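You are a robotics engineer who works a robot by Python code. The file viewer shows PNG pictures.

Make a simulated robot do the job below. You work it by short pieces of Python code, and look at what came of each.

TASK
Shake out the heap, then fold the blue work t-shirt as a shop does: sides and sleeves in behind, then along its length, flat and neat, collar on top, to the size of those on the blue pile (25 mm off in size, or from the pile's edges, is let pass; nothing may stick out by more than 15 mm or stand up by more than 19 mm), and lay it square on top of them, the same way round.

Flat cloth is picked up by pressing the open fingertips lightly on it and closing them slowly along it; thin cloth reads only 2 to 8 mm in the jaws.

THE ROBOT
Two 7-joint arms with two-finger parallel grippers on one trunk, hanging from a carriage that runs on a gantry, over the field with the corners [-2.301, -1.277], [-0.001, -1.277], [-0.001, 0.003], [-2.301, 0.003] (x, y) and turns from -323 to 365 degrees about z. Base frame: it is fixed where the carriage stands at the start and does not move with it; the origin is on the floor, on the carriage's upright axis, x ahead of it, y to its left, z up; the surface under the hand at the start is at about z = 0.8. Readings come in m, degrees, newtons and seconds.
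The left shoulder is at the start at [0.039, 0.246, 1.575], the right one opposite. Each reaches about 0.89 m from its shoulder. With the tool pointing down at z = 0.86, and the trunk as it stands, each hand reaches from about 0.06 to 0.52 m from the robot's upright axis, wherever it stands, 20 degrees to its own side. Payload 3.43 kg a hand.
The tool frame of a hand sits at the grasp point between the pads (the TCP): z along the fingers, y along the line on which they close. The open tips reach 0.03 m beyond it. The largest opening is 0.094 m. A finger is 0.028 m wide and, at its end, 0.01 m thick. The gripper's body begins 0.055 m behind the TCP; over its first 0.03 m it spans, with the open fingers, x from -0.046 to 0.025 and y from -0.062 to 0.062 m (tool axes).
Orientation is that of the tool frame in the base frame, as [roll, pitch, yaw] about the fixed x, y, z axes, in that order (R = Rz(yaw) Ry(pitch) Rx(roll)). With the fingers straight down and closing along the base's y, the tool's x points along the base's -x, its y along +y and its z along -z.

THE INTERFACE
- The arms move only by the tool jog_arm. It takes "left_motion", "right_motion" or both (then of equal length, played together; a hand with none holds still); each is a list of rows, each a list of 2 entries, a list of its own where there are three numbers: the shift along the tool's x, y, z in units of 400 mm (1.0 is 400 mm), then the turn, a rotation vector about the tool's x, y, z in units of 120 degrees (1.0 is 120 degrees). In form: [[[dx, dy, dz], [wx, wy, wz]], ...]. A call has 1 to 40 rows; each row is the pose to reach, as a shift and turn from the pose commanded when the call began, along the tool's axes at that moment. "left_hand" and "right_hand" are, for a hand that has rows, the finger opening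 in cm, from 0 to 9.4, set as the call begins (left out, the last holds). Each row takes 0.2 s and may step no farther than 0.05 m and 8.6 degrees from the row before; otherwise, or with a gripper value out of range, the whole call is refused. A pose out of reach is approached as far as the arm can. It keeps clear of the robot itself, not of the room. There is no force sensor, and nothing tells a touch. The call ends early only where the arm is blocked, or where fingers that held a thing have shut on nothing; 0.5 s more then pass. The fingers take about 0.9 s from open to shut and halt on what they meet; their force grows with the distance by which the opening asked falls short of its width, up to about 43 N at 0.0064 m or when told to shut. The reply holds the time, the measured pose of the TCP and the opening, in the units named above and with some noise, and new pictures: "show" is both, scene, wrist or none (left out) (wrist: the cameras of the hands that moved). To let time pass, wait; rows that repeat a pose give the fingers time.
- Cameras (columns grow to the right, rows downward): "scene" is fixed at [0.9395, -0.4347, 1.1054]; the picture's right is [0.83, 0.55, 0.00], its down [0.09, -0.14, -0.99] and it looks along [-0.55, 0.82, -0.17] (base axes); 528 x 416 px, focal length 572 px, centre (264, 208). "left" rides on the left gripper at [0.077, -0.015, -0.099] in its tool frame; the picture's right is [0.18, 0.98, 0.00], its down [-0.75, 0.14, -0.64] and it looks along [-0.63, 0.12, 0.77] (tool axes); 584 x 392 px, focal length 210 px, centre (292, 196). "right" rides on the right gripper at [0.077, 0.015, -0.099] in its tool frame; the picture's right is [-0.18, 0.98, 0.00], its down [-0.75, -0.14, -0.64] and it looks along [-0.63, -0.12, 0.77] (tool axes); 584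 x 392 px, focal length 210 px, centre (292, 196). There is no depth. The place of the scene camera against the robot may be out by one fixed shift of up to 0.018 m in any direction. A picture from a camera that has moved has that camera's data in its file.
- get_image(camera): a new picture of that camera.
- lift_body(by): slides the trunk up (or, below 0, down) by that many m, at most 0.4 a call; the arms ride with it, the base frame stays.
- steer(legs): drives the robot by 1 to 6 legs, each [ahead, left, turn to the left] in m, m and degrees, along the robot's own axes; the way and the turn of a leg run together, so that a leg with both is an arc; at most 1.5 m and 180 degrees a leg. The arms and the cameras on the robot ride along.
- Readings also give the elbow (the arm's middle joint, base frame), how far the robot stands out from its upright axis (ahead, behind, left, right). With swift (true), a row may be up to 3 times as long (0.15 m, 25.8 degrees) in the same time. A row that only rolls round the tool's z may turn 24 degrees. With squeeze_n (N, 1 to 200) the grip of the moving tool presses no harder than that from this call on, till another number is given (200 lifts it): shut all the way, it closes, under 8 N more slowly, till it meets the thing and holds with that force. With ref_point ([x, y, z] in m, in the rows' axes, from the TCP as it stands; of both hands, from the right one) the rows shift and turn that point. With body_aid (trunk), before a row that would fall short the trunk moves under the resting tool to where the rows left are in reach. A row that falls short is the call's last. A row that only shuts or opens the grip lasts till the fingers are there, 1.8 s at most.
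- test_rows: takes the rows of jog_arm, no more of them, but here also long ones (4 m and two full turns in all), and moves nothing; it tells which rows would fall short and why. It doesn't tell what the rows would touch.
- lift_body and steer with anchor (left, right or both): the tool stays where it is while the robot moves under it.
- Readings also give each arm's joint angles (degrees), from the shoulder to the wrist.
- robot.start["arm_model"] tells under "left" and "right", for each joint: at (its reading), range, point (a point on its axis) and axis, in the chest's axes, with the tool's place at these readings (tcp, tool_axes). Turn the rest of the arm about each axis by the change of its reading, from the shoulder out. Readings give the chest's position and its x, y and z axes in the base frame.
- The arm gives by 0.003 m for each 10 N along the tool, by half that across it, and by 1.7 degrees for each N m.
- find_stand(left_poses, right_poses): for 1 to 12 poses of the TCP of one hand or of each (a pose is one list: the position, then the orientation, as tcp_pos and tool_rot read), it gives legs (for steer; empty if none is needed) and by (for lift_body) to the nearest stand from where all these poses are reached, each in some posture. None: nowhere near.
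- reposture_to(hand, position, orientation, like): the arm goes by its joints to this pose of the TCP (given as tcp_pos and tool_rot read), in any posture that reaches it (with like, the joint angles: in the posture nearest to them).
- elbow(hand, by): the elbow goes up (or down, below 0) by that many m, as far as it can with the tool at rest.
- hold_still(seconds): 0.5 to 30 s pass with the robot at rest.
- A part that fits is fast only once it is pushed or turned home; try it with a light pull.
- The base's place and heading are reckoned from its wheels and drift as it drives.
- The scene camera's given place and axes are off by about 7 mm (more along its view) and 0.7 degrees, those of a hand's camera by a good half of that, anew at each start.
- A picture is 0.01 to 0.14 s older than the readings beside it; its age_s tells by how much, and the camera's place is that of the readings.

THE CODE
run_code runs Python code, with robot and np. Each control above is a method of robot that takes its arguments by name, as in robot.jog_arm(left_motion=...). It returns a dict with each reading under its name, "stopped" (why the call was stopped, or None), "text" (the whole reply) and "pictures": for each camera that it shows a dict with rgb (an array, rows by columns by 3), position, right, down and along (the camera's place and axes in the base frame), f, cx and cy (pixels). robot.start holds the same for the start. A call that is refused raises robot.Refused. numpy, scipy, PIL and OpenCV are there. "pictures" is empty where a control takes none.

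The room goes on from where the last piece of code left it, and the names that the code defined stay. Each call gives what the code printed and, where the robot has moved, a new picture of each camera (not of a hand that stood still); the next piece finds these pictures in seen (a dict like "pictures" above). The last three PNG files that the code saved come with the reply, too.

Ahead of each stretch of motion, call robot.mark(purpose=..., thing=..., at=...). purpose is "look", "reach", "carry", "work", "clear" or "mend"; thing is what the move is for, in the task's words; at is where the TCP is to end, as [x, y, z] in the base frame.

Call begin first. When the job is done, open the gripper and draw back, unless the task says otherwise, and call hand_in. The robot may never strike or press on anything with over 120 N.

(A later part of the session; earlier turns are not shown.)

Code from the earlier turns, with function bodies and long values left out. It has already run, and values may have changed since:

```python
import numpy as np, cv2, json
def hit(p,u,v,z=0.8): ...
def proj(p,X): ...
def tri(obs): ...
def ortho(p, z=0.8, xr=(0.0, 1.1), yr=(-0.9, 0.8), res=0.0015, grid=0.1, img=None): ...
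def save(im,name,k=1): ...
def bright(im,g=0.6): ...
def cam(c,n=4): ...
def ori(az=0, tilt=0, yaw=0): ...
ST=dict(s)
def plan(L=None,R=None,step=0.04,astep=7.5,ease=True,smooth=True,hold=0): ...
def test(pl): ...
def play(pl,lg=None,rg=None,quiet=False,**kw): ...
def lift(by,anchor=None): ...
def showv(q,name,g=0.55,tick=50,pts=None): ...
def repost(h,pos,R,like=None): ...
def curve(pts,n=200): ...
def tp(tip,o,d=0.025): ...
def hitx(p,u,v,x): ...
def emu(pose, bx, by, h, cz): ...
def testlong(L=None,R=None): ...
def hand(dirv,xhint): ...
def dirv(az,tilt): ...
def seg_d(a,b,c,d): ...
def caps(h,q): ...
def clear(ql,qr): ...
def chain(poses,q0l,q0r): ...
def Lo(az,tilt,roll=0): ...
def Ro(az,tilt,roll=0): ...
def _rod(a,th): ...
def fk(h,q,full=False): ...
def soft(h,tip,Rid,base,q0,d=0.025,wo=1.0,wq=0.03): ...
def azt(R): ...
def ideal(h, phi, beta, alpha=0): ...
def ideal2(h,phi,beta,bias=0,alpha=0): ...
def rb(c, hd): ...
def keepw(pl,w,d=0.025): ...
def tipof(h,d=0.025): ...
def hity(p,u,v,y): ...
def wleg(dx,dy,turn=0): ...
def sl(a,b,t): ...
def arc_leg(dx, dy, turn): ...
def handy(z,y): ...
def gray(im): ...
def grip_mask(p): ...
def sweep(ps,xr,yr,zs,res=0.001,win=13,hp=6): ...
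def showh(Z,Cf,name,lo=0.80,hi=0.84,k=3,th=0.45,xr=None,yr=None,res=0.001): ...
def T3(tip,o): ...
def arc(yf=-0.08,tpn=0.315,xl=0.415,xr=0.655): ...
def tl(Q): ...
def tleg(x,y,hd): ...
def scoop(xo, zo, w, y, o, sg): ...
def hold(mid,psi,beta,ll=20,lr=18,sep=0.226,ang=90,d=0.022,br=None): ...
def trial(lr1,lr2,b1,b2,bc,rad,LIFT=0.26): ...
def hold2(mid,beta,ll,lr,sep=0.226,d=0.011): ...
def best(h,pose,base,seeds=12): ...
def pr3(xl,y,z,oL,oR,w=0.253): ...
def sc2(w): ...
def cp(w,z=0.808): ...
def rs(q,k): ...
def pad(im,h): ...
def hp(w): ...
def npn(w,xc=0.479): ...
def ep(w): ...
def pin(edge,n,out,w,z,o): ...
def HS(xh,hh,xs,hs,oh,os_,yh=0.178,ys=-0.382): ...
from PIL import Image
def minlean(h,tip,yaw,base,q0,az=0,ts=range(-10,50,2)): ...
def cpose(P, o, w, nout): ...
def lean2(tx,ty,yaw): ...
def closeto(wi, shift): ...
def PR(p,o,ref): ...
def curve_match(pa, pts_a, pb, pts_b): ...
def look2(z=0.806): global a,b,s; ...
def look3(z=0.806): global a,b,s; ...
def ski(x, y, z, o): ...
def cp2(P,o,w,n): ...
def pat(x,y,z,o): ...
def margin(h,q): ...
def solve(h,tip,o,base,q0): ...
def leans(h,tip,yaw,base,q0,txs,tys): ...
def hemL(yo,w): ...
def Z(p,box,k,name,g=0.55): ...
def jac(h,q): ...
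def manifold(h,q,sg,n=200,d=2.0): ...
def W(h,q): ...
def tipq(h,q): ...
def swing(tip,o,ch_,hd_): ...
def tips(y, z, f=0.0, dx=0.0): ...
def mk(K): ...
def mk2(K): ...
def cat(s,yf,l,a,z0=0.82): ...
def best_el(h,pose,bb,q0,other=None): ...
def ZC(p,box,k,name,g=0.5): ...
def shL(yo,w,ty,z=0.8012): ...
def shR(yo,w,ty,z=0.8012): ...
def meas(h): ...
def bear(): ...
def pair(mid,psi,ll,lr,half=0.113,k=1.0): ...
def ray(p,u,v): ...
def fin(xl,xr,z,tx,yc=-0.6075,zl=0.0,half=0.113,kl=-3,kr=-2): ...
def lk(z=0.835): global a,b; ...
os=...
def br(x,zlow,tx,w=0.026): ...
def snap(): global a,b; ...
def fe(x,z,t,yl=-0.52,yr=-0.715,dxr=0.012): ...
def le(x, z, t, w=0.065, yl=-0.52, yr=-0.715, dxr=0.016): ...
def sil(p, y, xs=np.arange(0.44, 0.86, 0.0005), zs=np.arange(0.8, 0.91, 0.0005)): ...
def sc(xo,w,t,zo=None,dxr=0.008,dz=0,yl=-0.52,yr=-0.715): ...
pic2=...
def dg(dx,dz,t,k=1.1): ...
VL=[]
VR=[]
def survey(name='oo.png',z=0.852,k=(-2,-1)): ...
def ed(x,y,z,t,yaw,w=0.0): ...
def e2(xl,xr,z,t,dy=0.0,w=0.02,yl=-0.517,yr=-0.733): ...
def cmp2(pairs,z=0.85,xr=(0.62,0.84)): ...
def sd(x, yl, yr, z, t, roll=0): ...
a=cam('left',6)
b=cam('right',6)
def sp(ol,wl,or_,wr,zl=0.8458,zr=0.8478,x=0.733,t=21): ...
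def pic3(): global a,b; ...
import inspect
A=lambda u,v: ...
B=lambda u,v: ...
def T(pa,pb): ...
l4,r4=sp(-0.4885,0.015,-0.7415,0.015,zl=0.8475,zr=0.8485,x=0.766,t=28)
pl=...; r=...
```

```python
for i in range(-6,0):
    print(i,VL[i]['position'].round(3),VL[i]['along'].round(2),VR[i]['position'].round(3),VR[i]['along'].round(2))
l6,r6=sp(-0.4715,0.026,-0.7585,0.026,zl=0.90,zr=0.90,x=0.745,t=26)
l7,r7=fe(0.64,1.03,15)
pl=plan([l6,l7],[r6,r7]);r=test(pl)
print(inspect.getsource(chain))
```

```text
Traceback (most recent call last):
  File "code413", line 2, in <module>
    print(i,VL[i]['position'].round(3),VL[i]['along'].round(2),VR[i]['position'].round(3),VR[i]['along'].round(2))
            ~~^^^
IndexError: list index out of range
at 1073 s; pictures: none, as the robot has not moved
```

```python
for i in range(len(VL)):
    print(i,VL[i]['position'].round(3),VL[i]['along'].round(2),VR[i]['position'].round(3),VR[i]['along'].round(2))
l6,r6=sp(-0.4715,0.026,-0.7585,0.026,zl=0.90,zr=0.90,x=0.745,t=26)
l7,r7=fe(0.63,1.03,20)
pl=plan([l6,l7],[r6,r7]);r=test(pl)
```

```text
0 [ 0.446 -0.425  1.164] [ 0.3  -0.63 -0.71] [ 0.443 -0.809  1.162] [ 0.3   0.63 -0.72]
1 [ 0.584 -0.425  1.163] [ 0.3  -0.63 -0.71] [ 0.582 -0.809  1.161] [ 0.3   0.63 -0.72]
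2 [ 0.665 -0.439  0.995] [ 0.44 -0.63 -0.64] [ 0.671 -0.812  0.992] [ 0.44  0.63 -0.64]
15 rows: every row is in reach
at 1073 s; pictures: scene
```

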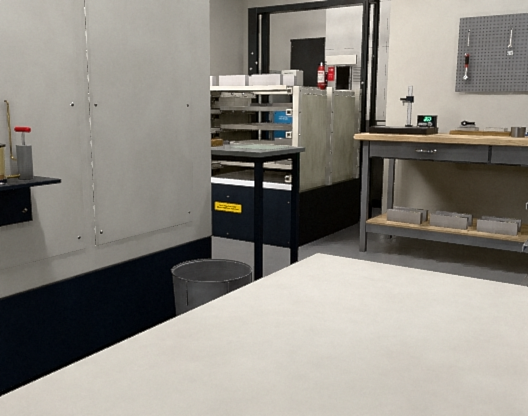

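```python
l7,r7=fe(0.63,1.04,14,dxr=0.0)
pl=plan([l6,l7],[r6,r7]);r=test(pl)
if 'every row' in r['text']:
    robot.mark(purpose='clear',thing='blue work t-shirt',at=list(l7[0]))
    r=play(pl,squeeze_n=200)
    snap()
    l8,r8=fe(0.49,1.04,14,dxr=0.0)
    pl=plan([l8],[r8]);r=test(pl)
    if 'every row' in r['text']:
        robot.mark(purpose='look',thing='blue work t-shirt on the pile',at=list(l8[0]))
        r=play(pl);snap()
        Zc,Cc=survey()
```

```text
15 rows: every row is in reach
left [0.6224, -0.5198, 1.0693] err [-0.3  0.2  0.2] 0.1 grip 0.026 q [121.4, 10.9, -118.0, 72.2, -71.6, 23.6, 60.8] elb [0.334, -0.332, 1.338]
right [0.6228, -0.7148, 1.0686] err [ 0.1  0.2 -0.5] 0.1 grip 0.0255 q [121.7, 11.3, -118.7, 72.4, -71.1, 24.2, 60.7] elb [0.333, -0.901, 1.339]
chest [-0.0021, -0.615, 1.1743] base [-0.0022, -0.6156, -0.1] t 1076.2
5 rows: every row is in reach
left [0.4825, -0.52, 1.0692] err [-0.2  0.   0.1] 0.2 grip 0.026 q [132.1, 22.5, -115.1, 109.6, -68.5, 19.6, 85.0] elb [0.287, -0.265, 1.382]
right [0.4825, -0.7149, 1.0692] err [-0.2  0.1  0.1] 0.2 grip 0.0255 q [130.1, 24.0, -112.6, 109.6, -71.2, 18.4, 83.8] elb [0.291, -0.973, 1.372]
chest [-0.002, -0.615, 1.1744] base [-0.0022, -0.6156, -0.1] t 1077.7
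at 1078 s; pictures: scene, right, left, h.png, oa.png, ob.png
```

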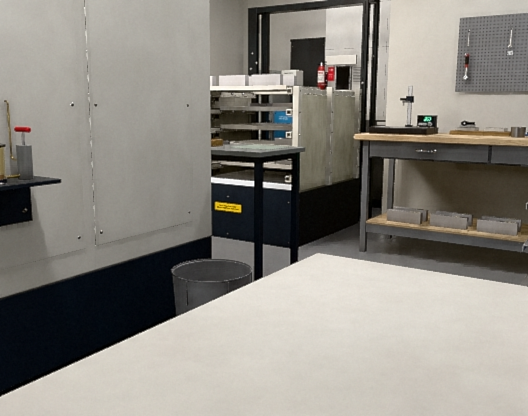

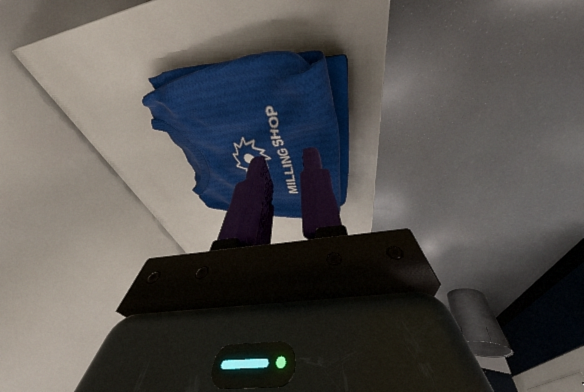

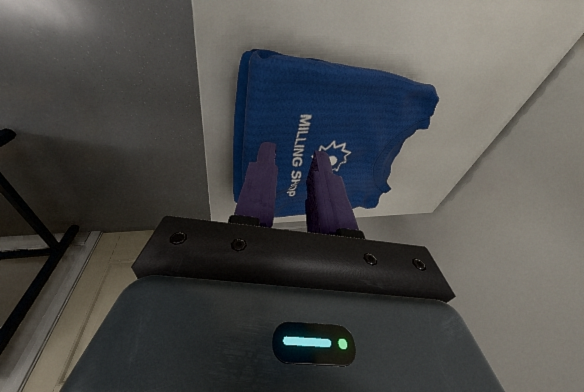

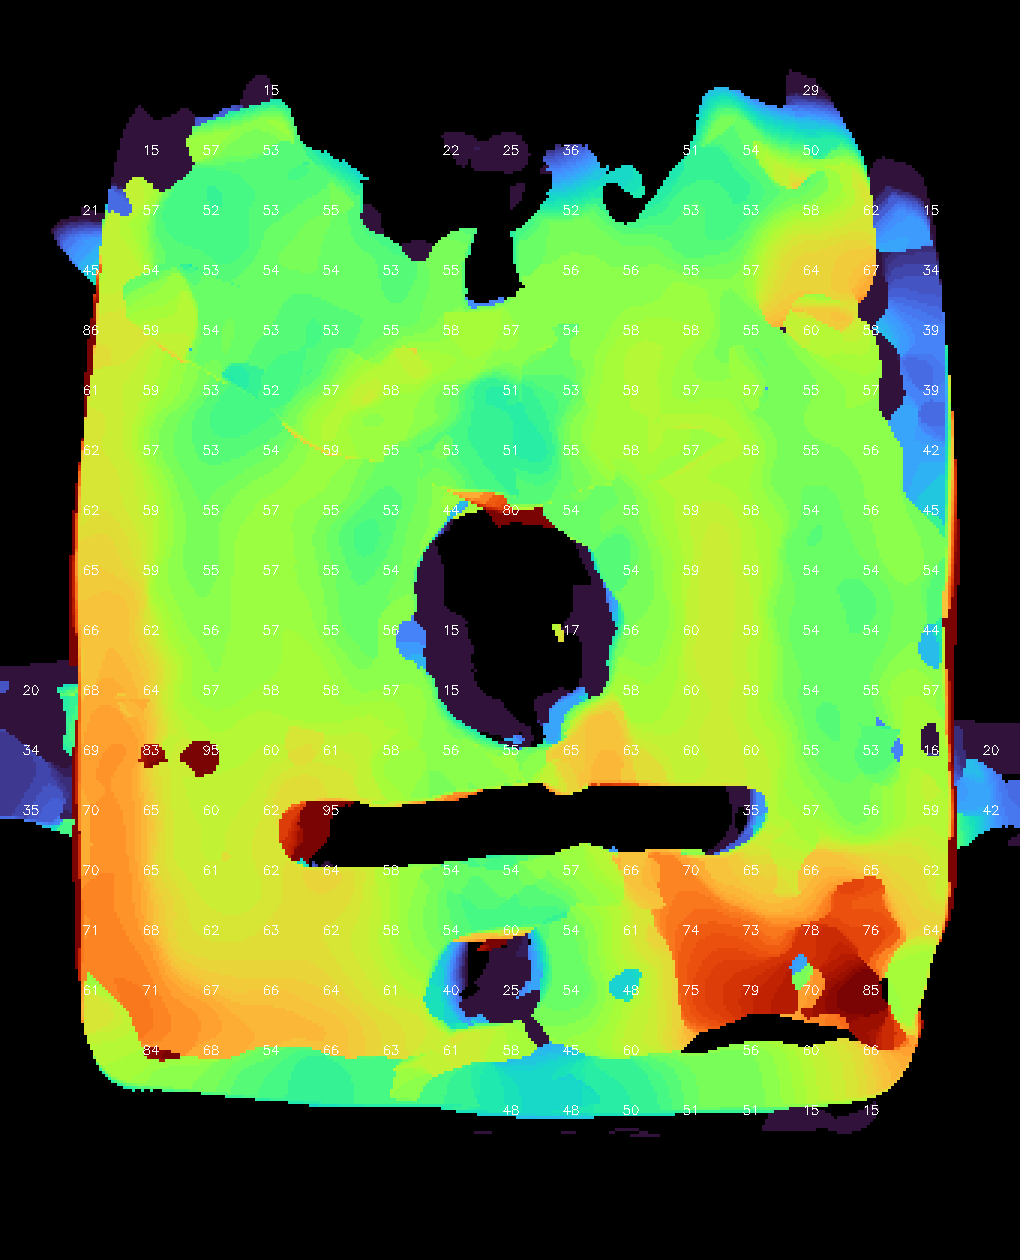

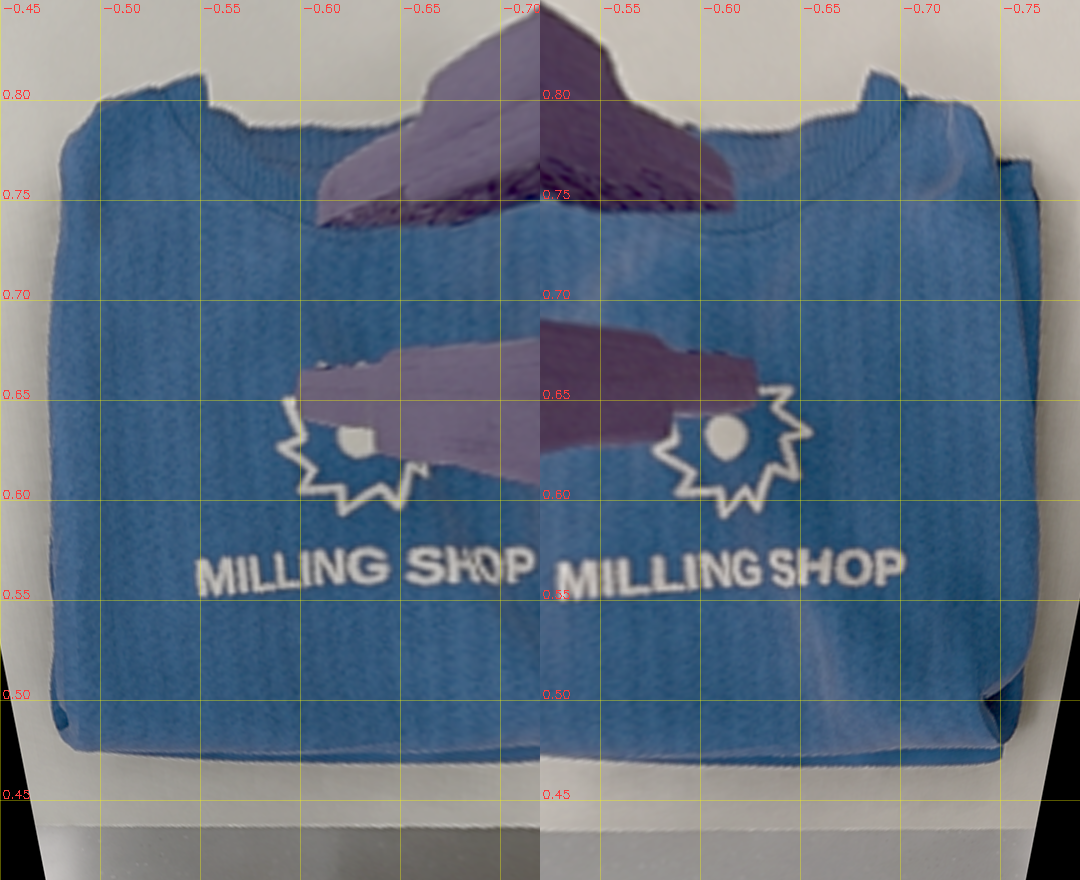

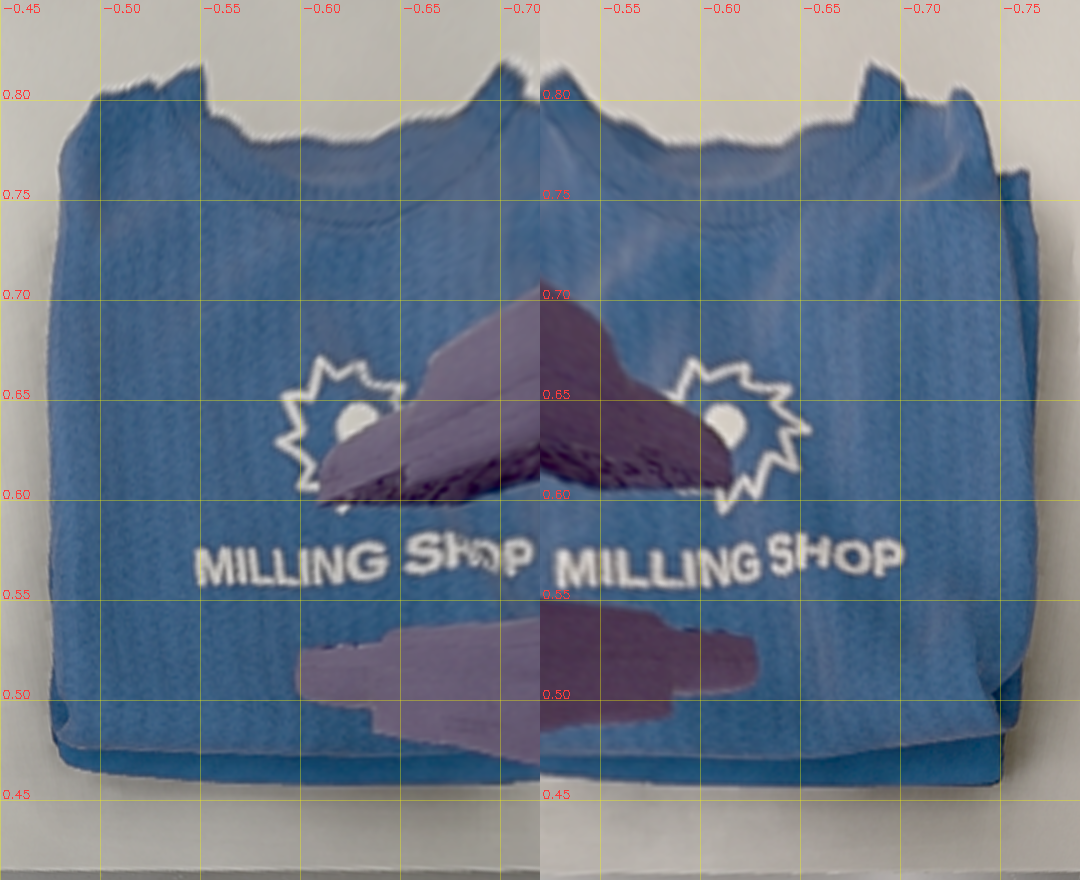

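```python
ZC(a,(215,35,455,235),5,'za.png');ZC(b,(130,35,370,235),5,'zb.png')
ZC(VR[-2],(170,20,450,240),4,'zc.png')
```

```text
at 1078 s; pictures: za.png, zb.png, zc.png
```

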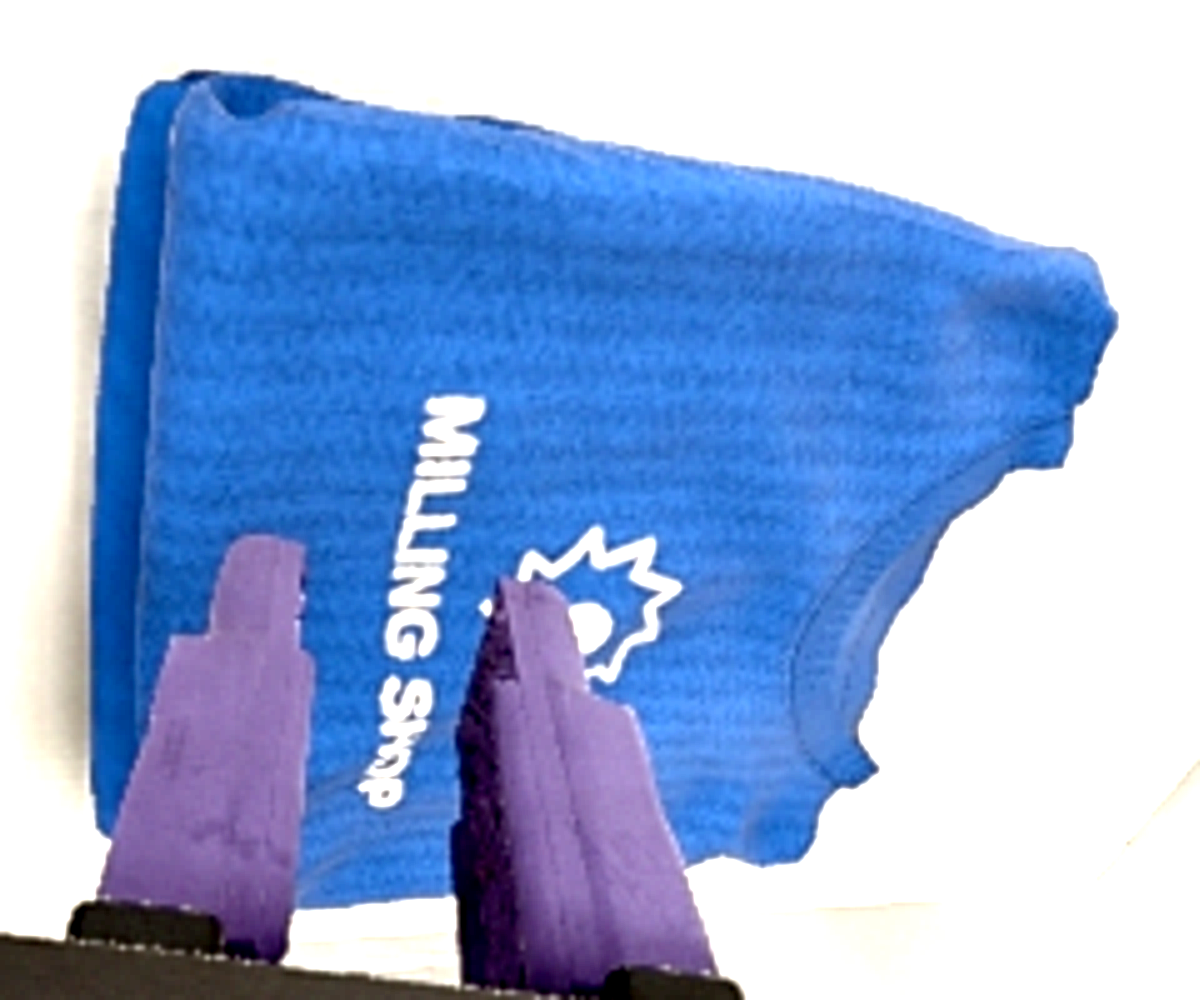

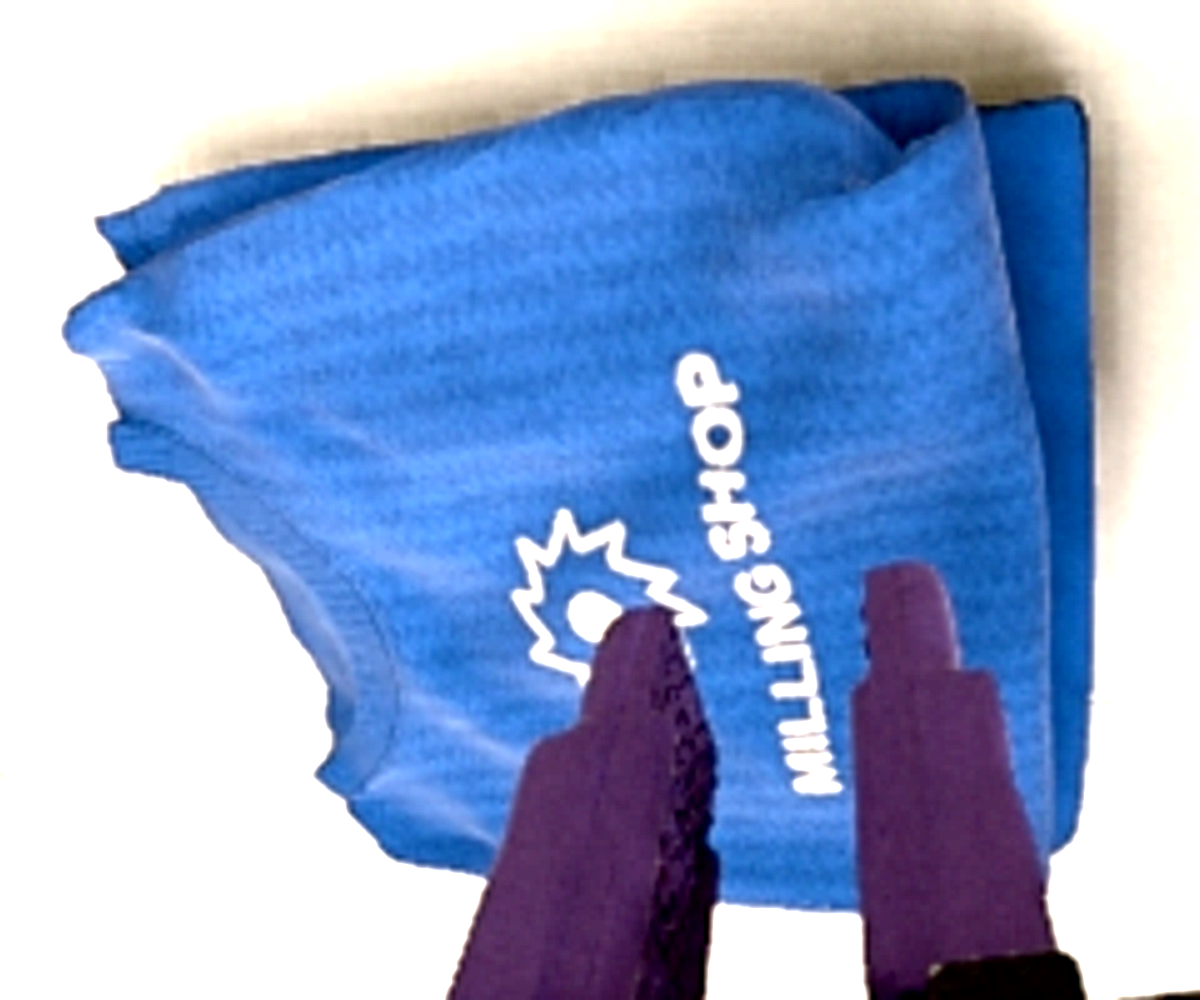

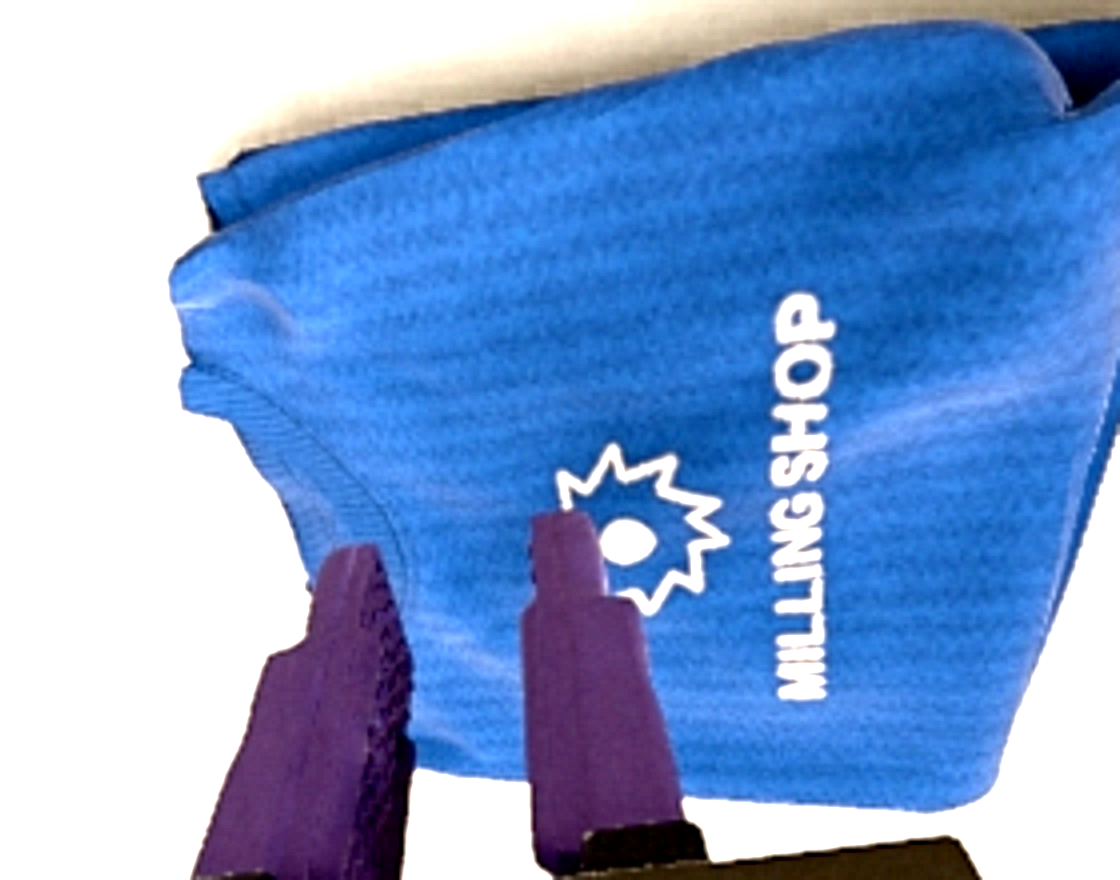

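```python
oL,oR=ori(0,0,-90),ori(0,0,90)
def pp(xl,yl,xr,yr,z,zr=None,t=0):
    ol,or_=ori(0,t,-90),ori(0,t,90);k=0.012*np.sin(np.radians(t))
    return T3(np.array([xl,yl,z+k]),ol),T3(np.array([xr,yr,(z if zr is None else zr)+k]),or_)
p1=pp(0.489,-0.497,0.497,-0.731,0.90);p2=pp(0.488,-0.497,0.494,-0.731,0.8465)
pl=plan([p1[0]],[p1[1]]);r=test(pl)
chain([(*p1,(-0.002,-0.6156,0,1.175)),(*p2,(-0.002,-0.6156,0,1.175))],ST['left_joint angles'],ST['right_joint angles'])
if 'every row' in r['text']:
    robot.mark(purpose='work',thing='blue work t-shirt (pat the fold flat)',at=list(p2[0][0]))
    r=play(pl,lg=1.2,rg=1.2)
    save(pic2(),'p.png');snap()
```

```text
5 rows: every row is in reach
L [ 117.   21. -123.  101.  -63.   20.   78.] 0 0 [ 0.34 -0.27  1.31] | R [ 114.   21. -121.   98.  -65.   19.   76.] 0 0 [ 0.34 -0.96  1.3 ] | clr 0.122
L [ 111.   20. -126.  100.  -59.   15.   78.] 0 0 [ 0.35 -0.28  1.27] | R [ 109.   20. -123.   98.  -62.   14.   76.] 0 0 [ 0.35 -0.95  1.27] | clr 0.124
left [0.488, -0.4968, 0.9298] err [-1.   0.2 -0.2] 0.2 grip 0.0119 q [116.4, 21.0, -123.0, 101.1, -63.1, 19.9, 77.6] elb [0.337, -0.272, 1.304]
right [0.4965, -0.7308, 0.9296] err [-0.5  0.2 -0.4] 0.2 grip 0.0117 q [114.3, 21.0, -120.7, 98.7, -65.4, 19.0, 75.8] elb [0.341, -0.957, 1.294]
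chest [-0.0023, -0.615, 1.1742] base [-0.0022, -0.6156, -0.1] t 1079.2
at 1079 s; pictures: scene, right, left, p.png
```

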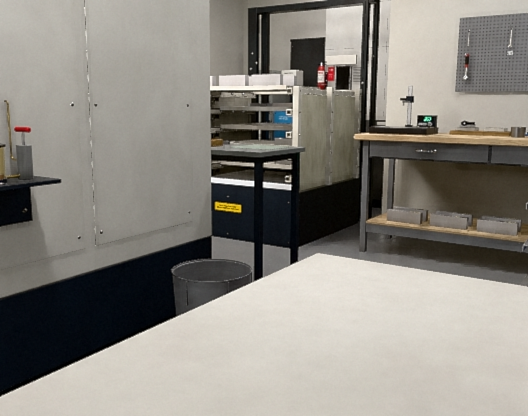

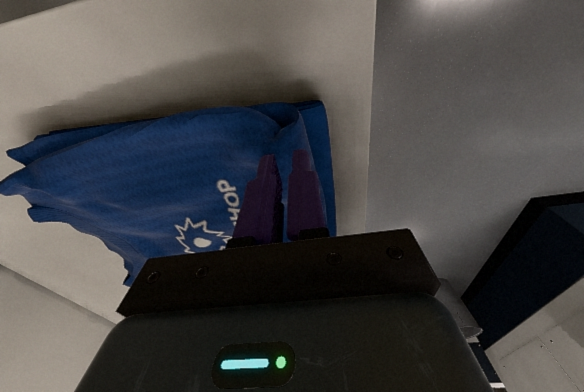

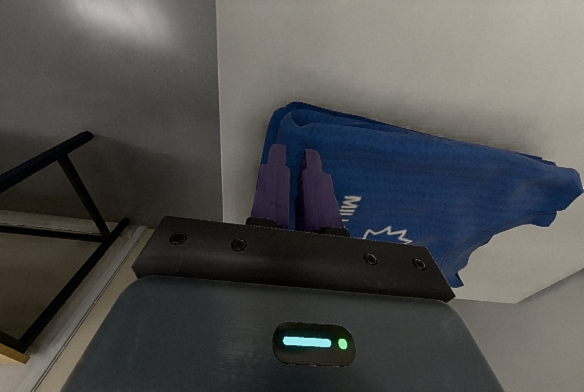

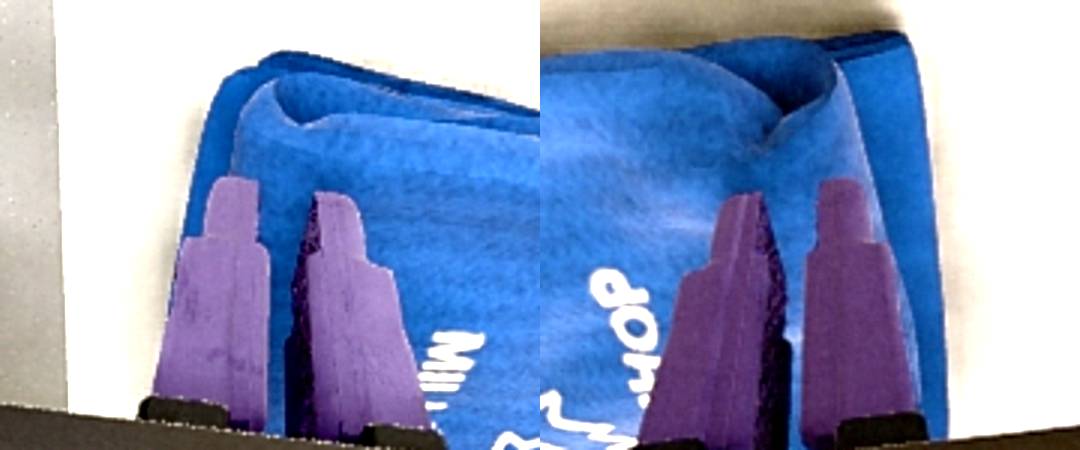

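```python
before=pic2()
pl=plan([p2[0]],[p2[1]],step=0.012,hold=2)
r=play(pl);bear()
save(np.vstack([before,pic2()]),'p.png')
```

```text
left [0.4883, -0.4974, 0.8787] err [ 0.3 -0.4  2.2] 0.1 grip 0.0121 q [111.2, 19.7, -125.6, 99.6, -59.3, 15.2, 77.7] elb [0.35, -0.279, 1.276]
right [0.4947, -0.7302, 0.8795] err [0.7 0.8 3. ] 0.3 grip 0.0117 q [108.8, 20.3, -122.1, 97.7, -62.5, 13.9, 75.9] elb [0.353, -0.954, 1.264]
chest [-0.0017, -0.6151, 1.1741] base [-0.0023, -0.6156, -0.1] t 1080.9
left rot err [ 0.   0.1 -0.1] tips [array([ 0.482, -0.497,  0.849]), array([ 0.494, -0.497,  0.849])]
right rot err [-0.  -0.3 -0.1] tips [array([ 0.501, -0.73 ,  0.85 ]), array([ 0.489, -0.73 ,  0.85 ])]
at 1081 s; pictures: scene, right, left, p.png
```

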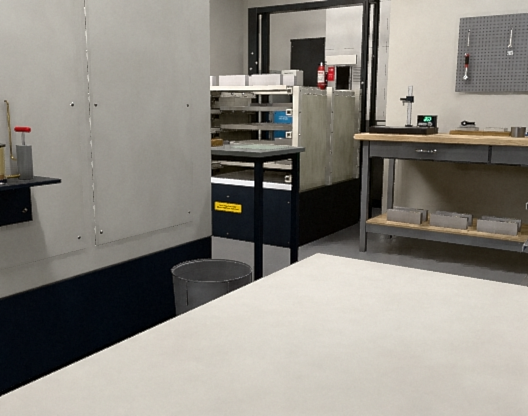

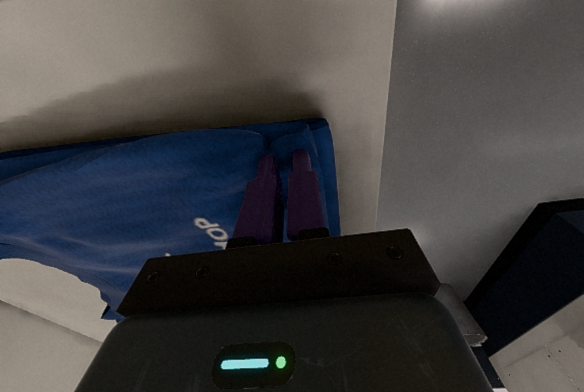

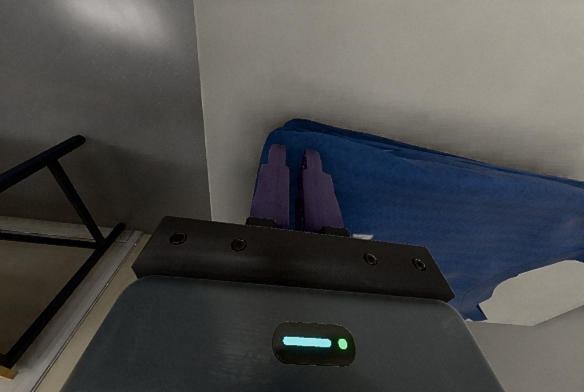

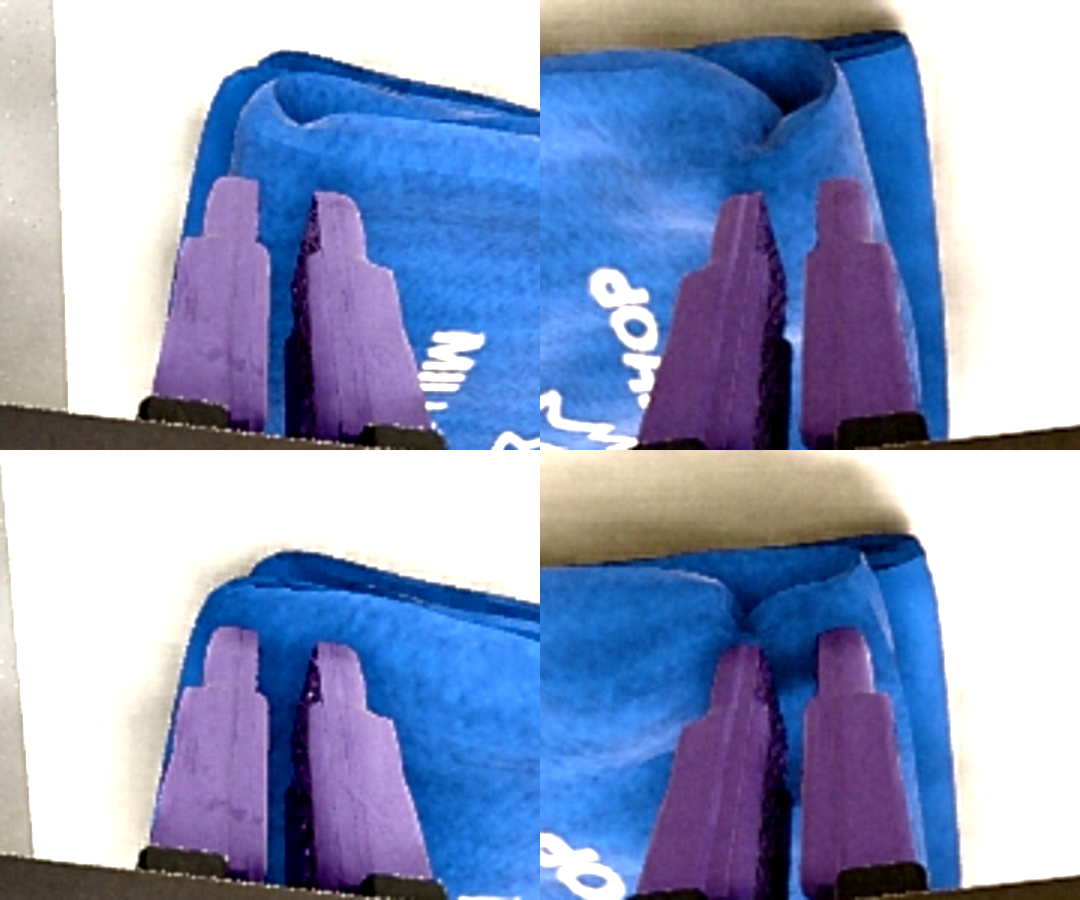

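```python
pl=plan([p1[0]],[p1[1]],step=0.02)
r=play(pl)
save(np.vstack([before,pic2()]),'p.png');snap()
```

```text
left [0.488, -0.4972, 0.9304] err [-1.  -0.2  0.4] 0.1 grip 0.0119 q [116.3, 21.2, -122.6, 101.2, -63.4, 19.7, 77.5] elb [0.337, -0.271, 1.303]
right [0.4966, -0.7304, 0.9301] err [-0.4  0.6  0.1] 0.2 grip 0.0117 q [114.3, 21.0, -120.4, 98.7, -65.7, 19.1, 75.8] elb [0.341, -0.957, 1.293]
chest [-0.0022, -0.6149, 1.1733] base [-0.0022, -0.6156, -0.1] t 1082.3
at 1082 s; pictures: scene, right, left, p.png
```

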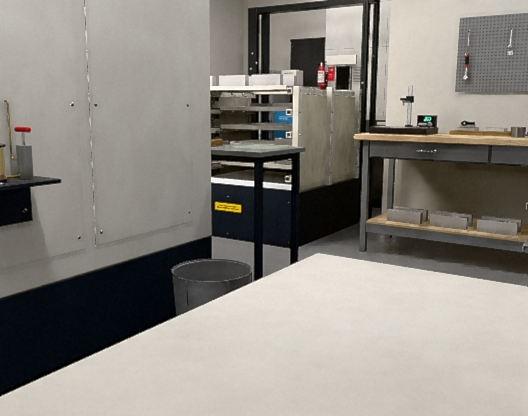

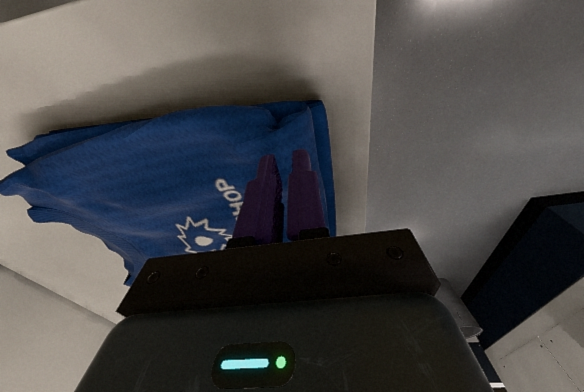

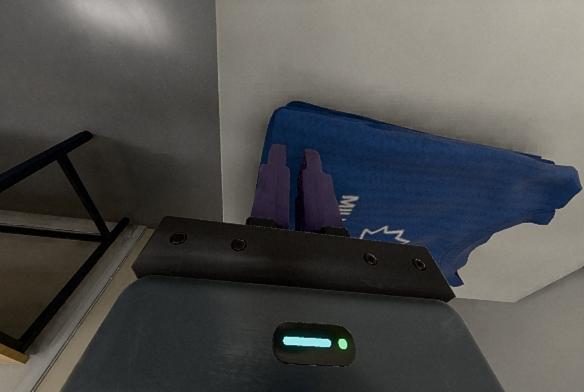

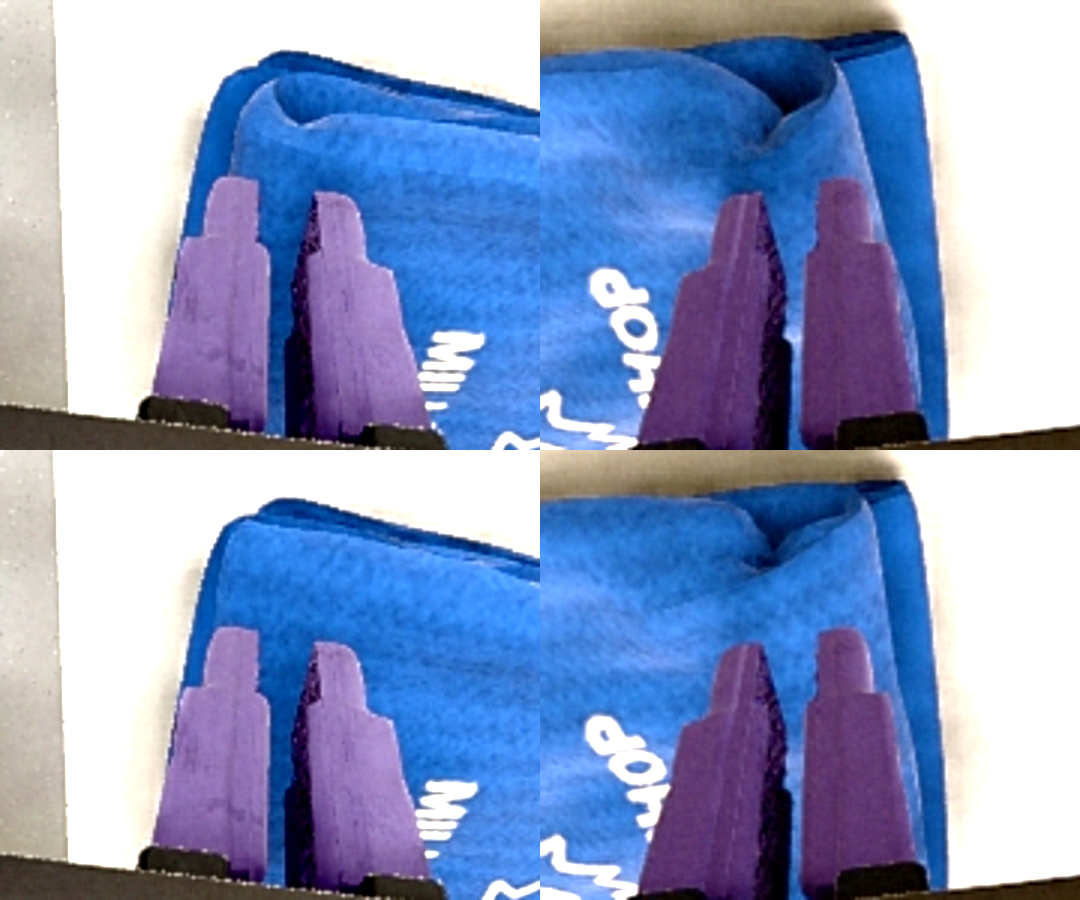

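```python
print(a['position'],b['position'])
def side(p,z,yr,xr=(0.44,0.82),res=0.0004):
    im=ortho(p,z=z,xr=xr,yr=yr,res=res,grid=None,img=bright(p['rgb'],0.5)).copy()
    for y in np.arange(np.ceil(yr[0]*100)/100,yr[1],0.01):
        c=int(round((yr[1]-y)/res));ov=im.copy();cv2.line(ov,(c,0),(c,im.shape[0]),(255,255,0),1);im=cv2.addWeighted(ov,0.25,im,0.75,0)
        if round(y*100)%2==0: cv2.putText(im,f'{-y*100:.0f}',(c-8,12),0,0.4,(255,0,0),1)
    for x in np.arange(np.ceil(xr[0]*20)/20,xr[1],0.05):
        r_=int(round((xr[1]-x)/res));ov=im.copy();cv2.line(ov,(0,r_),(im.shape[1],r_),(255,255,0),1);im=cv2.addWeighted(ov,0.25,im,0.75,0);cv2.putText(im,f'{x:.2f}',(2,r_-2),0,0.4,(255,0,0),1)
    return im
save(np.hstack([side(a,0.83,(-0.54,-0.44)),side(a,0.852,(-0.54,-0.44)),side(b,0.852,(-0.80,-0.70)),side(b,0.83,(-0.80,-0.70))]),'s.png')
ZC(a,(250,85,450,185),6,'za.png');ZC(b,(130,85,345,185),6,'zb.png')
```

```text
[ 0.473 -0.419  1.031] [ 0.479 -0.81   1.028]
at 1082 s; pictures: s.png, za.png, zb.png
```

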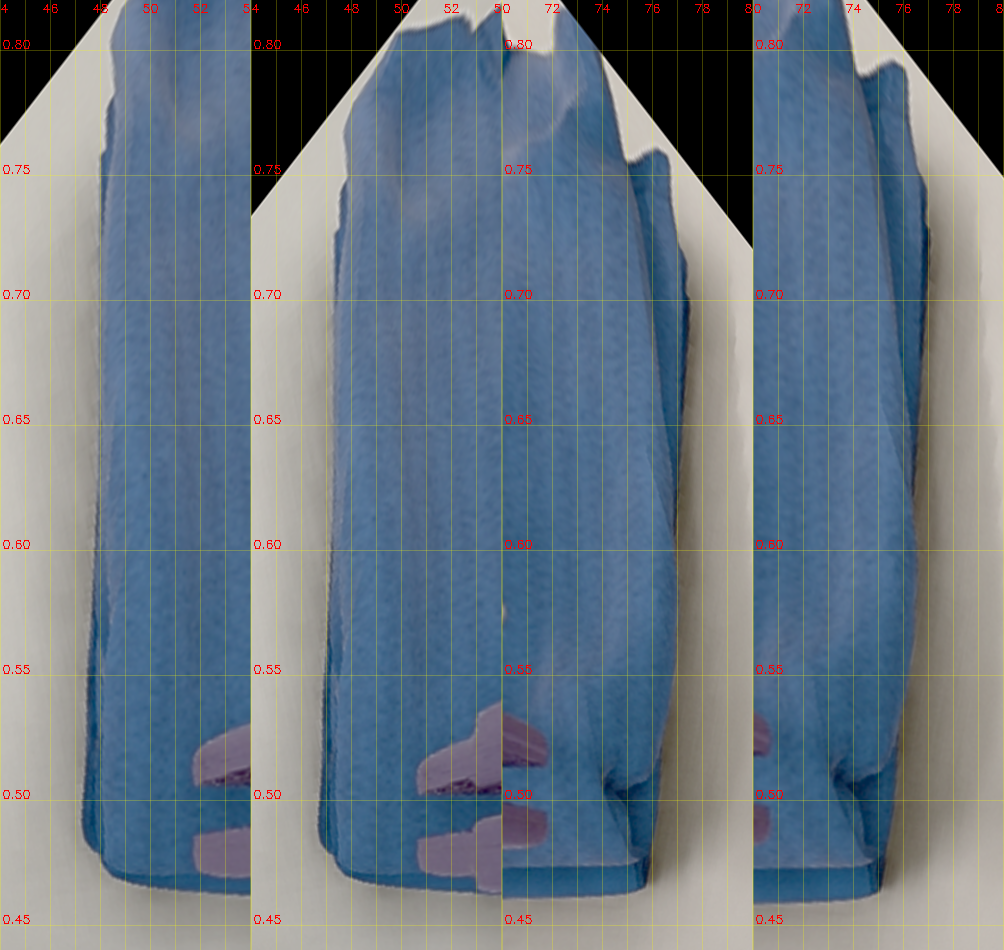

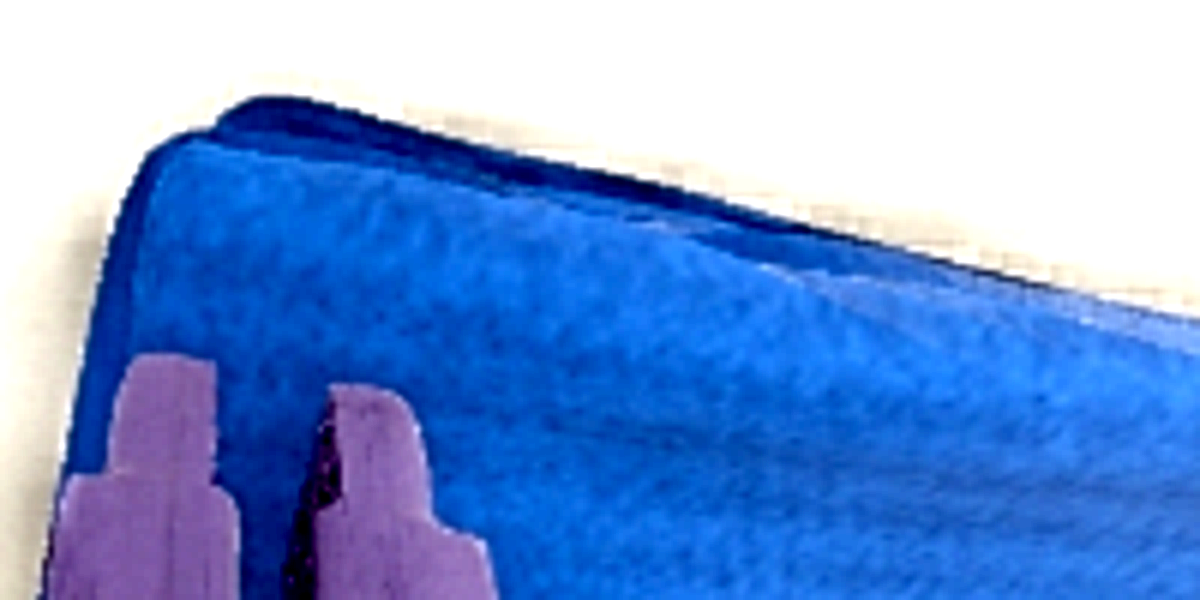

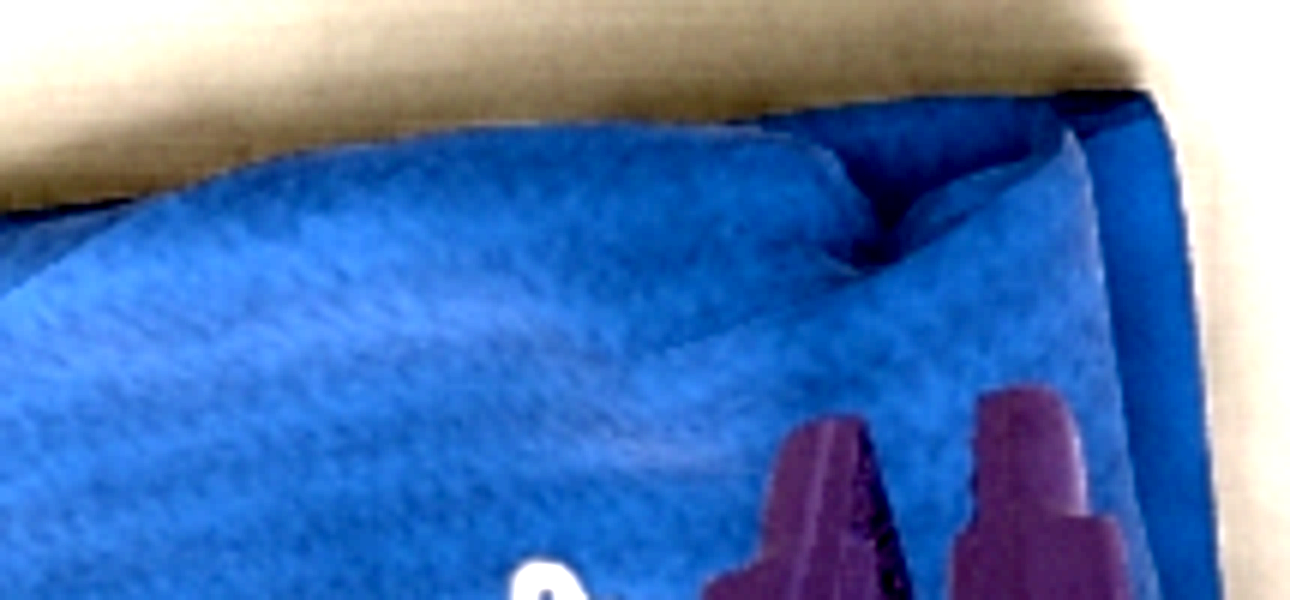

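```python
def rp(x,yc,z,t=0,ty=0,w=0.04):
    # right hand, closing along x; yc: y of the fingers' inner narrow side at the tip; z: lower fingertip
    o=lean2(t,ty,90);return T3(np.array([x,yc-0.014,z+(w/2+0.005)*np.sin(np.radians(t))]),o)
k1=rp(0.54,-0.757,0.895,t=2);k2=rp(0.58,-0.779,0.872,t=4);k3=rp(0.58,-0.778,0.842,t=4);k4=rp(0.58,-0.753,0.828,t=4)
pl=plan(None,[k1,k2,k3],step=0.025);r=test(pl);r2_=test(plan(None,[k1,k2,k3,k4],step=0.025))
chain([(p1[0],k,(-0.002,-0.6156,0,1.175)) for k in(k3,k4)],ST['left_joint angles'],ST['right_joint angles'])
if 'every row' in r2_['text']:
    robot.mark(purpose='work',thing='blue work t-shirt (tuck in the right edge)',at=list(k4[0]))
    r=play(pl,rg=4.0)
    def picR(box=(170,90,420,230),k=4):
        global a,b
        a=cam('left',3);b=cam('right',3);ZC(b,box,k,'z2.png');im=np.array(Image.open('z2.png'));os.remove('z2.png');return im
    bR=picR();b0=b;a0=a;save(bR,'p.png');bear()
```

```text
7 rows: every row is in reach
8 rows: every row is in reach
L [ 116.   21. -123.  101.  -63.   20.   77.] 0 0 [ 0.34 -0.27  1.3 ] | R [ 108.   21. -128.   83.  -58.   17.   62.] 0 0 [ 0.35 -0.96  1.26] | clr 0.184
L [ 116.   21. -123.  101.  -63.   20.   77.] 0 0 [ 0.34 -0.27  1.3 ] | R [ 106.   18. -128.   81.  -58.   16.   64.] 0 0 [ 0.36 -0.94  1.25] | clr 0.16
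left [0.4885, -0.4973, 0.9304] err [-0.5 -0.3  0.4] 0.1 grip 0.0119 q [116.3, 21.1, -122.6, 101.1, -63.4, 19.8, 77.5] elb [0.337, -0.272, 1.303]
right [0.5778, -0.792, 0.8739] err [-0.1  0.   0.2] 0.1 grip 0.0396 q [106.4, 22.0, -125.1, 82.1, -61.3, 15.4, 60.4] elb [0.353, -0.965, 1.248]
chest [-0.0021, -0.6149, 1.1734] base [-0.0022, -0.6156, -0.1] t 1084.1
left rot err [-0.  -0.1 -0.1] tips [array([ 0.483, -0.497,  0.9  ]), array([ 0.494, -0.497,  0.9  ])]
right rot err [-0.1 -0.   0. ] tips [array([ 0.6  , -0.792,  0.845]), array([ 0.56 , -0.792,  0.843])]
at 1084 s; pictures: scene, right, p.png
```

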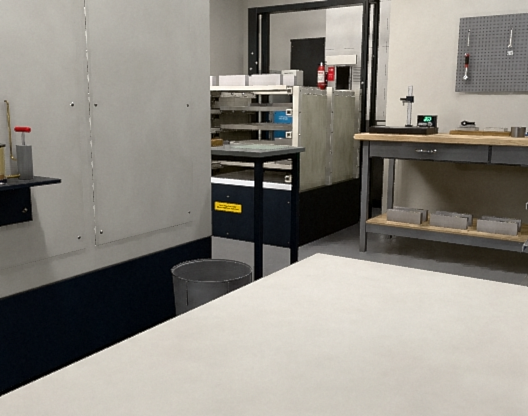

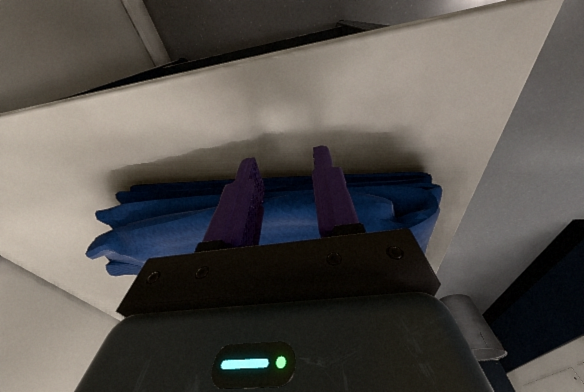

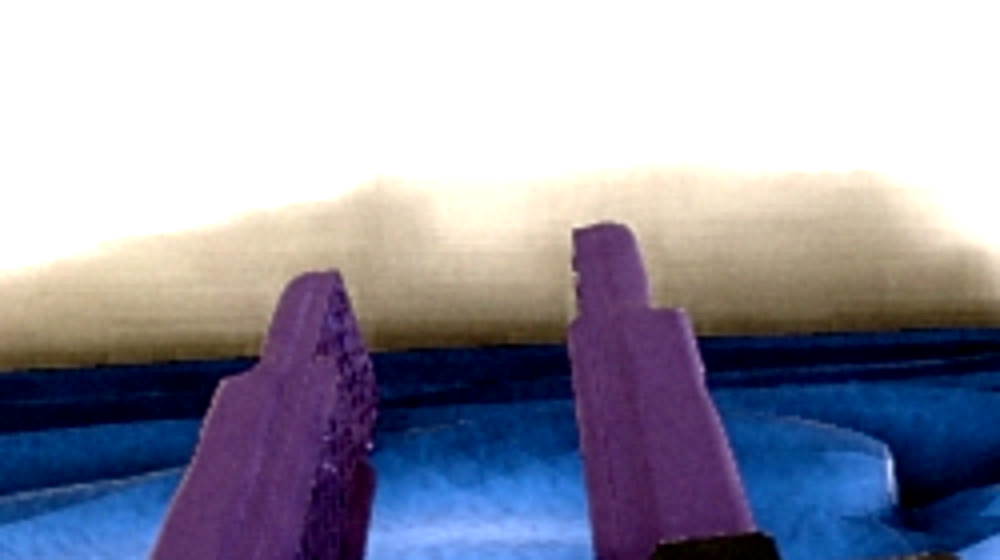

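```python
ZC(b,(70,140,460,290),3,'zb.png');ZC(a,(215,90,584,310),3,'za.png')
# side view: project on the plane y=-0.765
def sideview(p,y,xr=(0.44,0.84),zr=(0.79,0.90),res=0.0004,g=0.45,flip=False):
    xs=np.arange(xr[0],xr[1],res);zs=np.arange(zr[1],zr[0],-res);X,Zz=np.meshgrid(xs,zs)
    uv,zz=proj(p,np.stack([X,np.full_like(X,y),Zz],-1));uv[zz<0.01]=-10
    im=cv2.remap(bright(p['rgb'],g),(uv[...,0]-0.5).astype(np.float32),(uv[...,1]-0.5).astype(np.float32),cv2.INTER_CUBIC).copy()
    for z in np.arange(0.80,zr[1],0.02):
        r_=int(round((zr[1]-z)/res));ov=im.copy();cv2.line(ov,(0,r_),(im.shape[1],r_),(255,255,0),1);im=cv2.addWeighted(ov,0.25,im,0.75,0);cv2.putText(im,f'{z:.2f}',(2,r_-2),0,0.4,(255,0,0),1)
    for x in np.arange(0.45,xr[1],0.05):
        c=int(round((x-xr[0])/res));ov=im.copy();cv2.line(ov,(c,0),(c,im.shape[0]),(255,255,0),1);im=cv2.addWeighted(ov,0.25,im,0.75,0);cv2.putText(im,f'{x:.2f}',(c+2,12),0,0.4,(255,0,0),1)
    return im
save(np.vstack([sideview(b,-0.768),sideview(b,-0.752)]),'sv.png')
```

```text
at 1084 s; pictures: zb.png, za.png, sv.png
```

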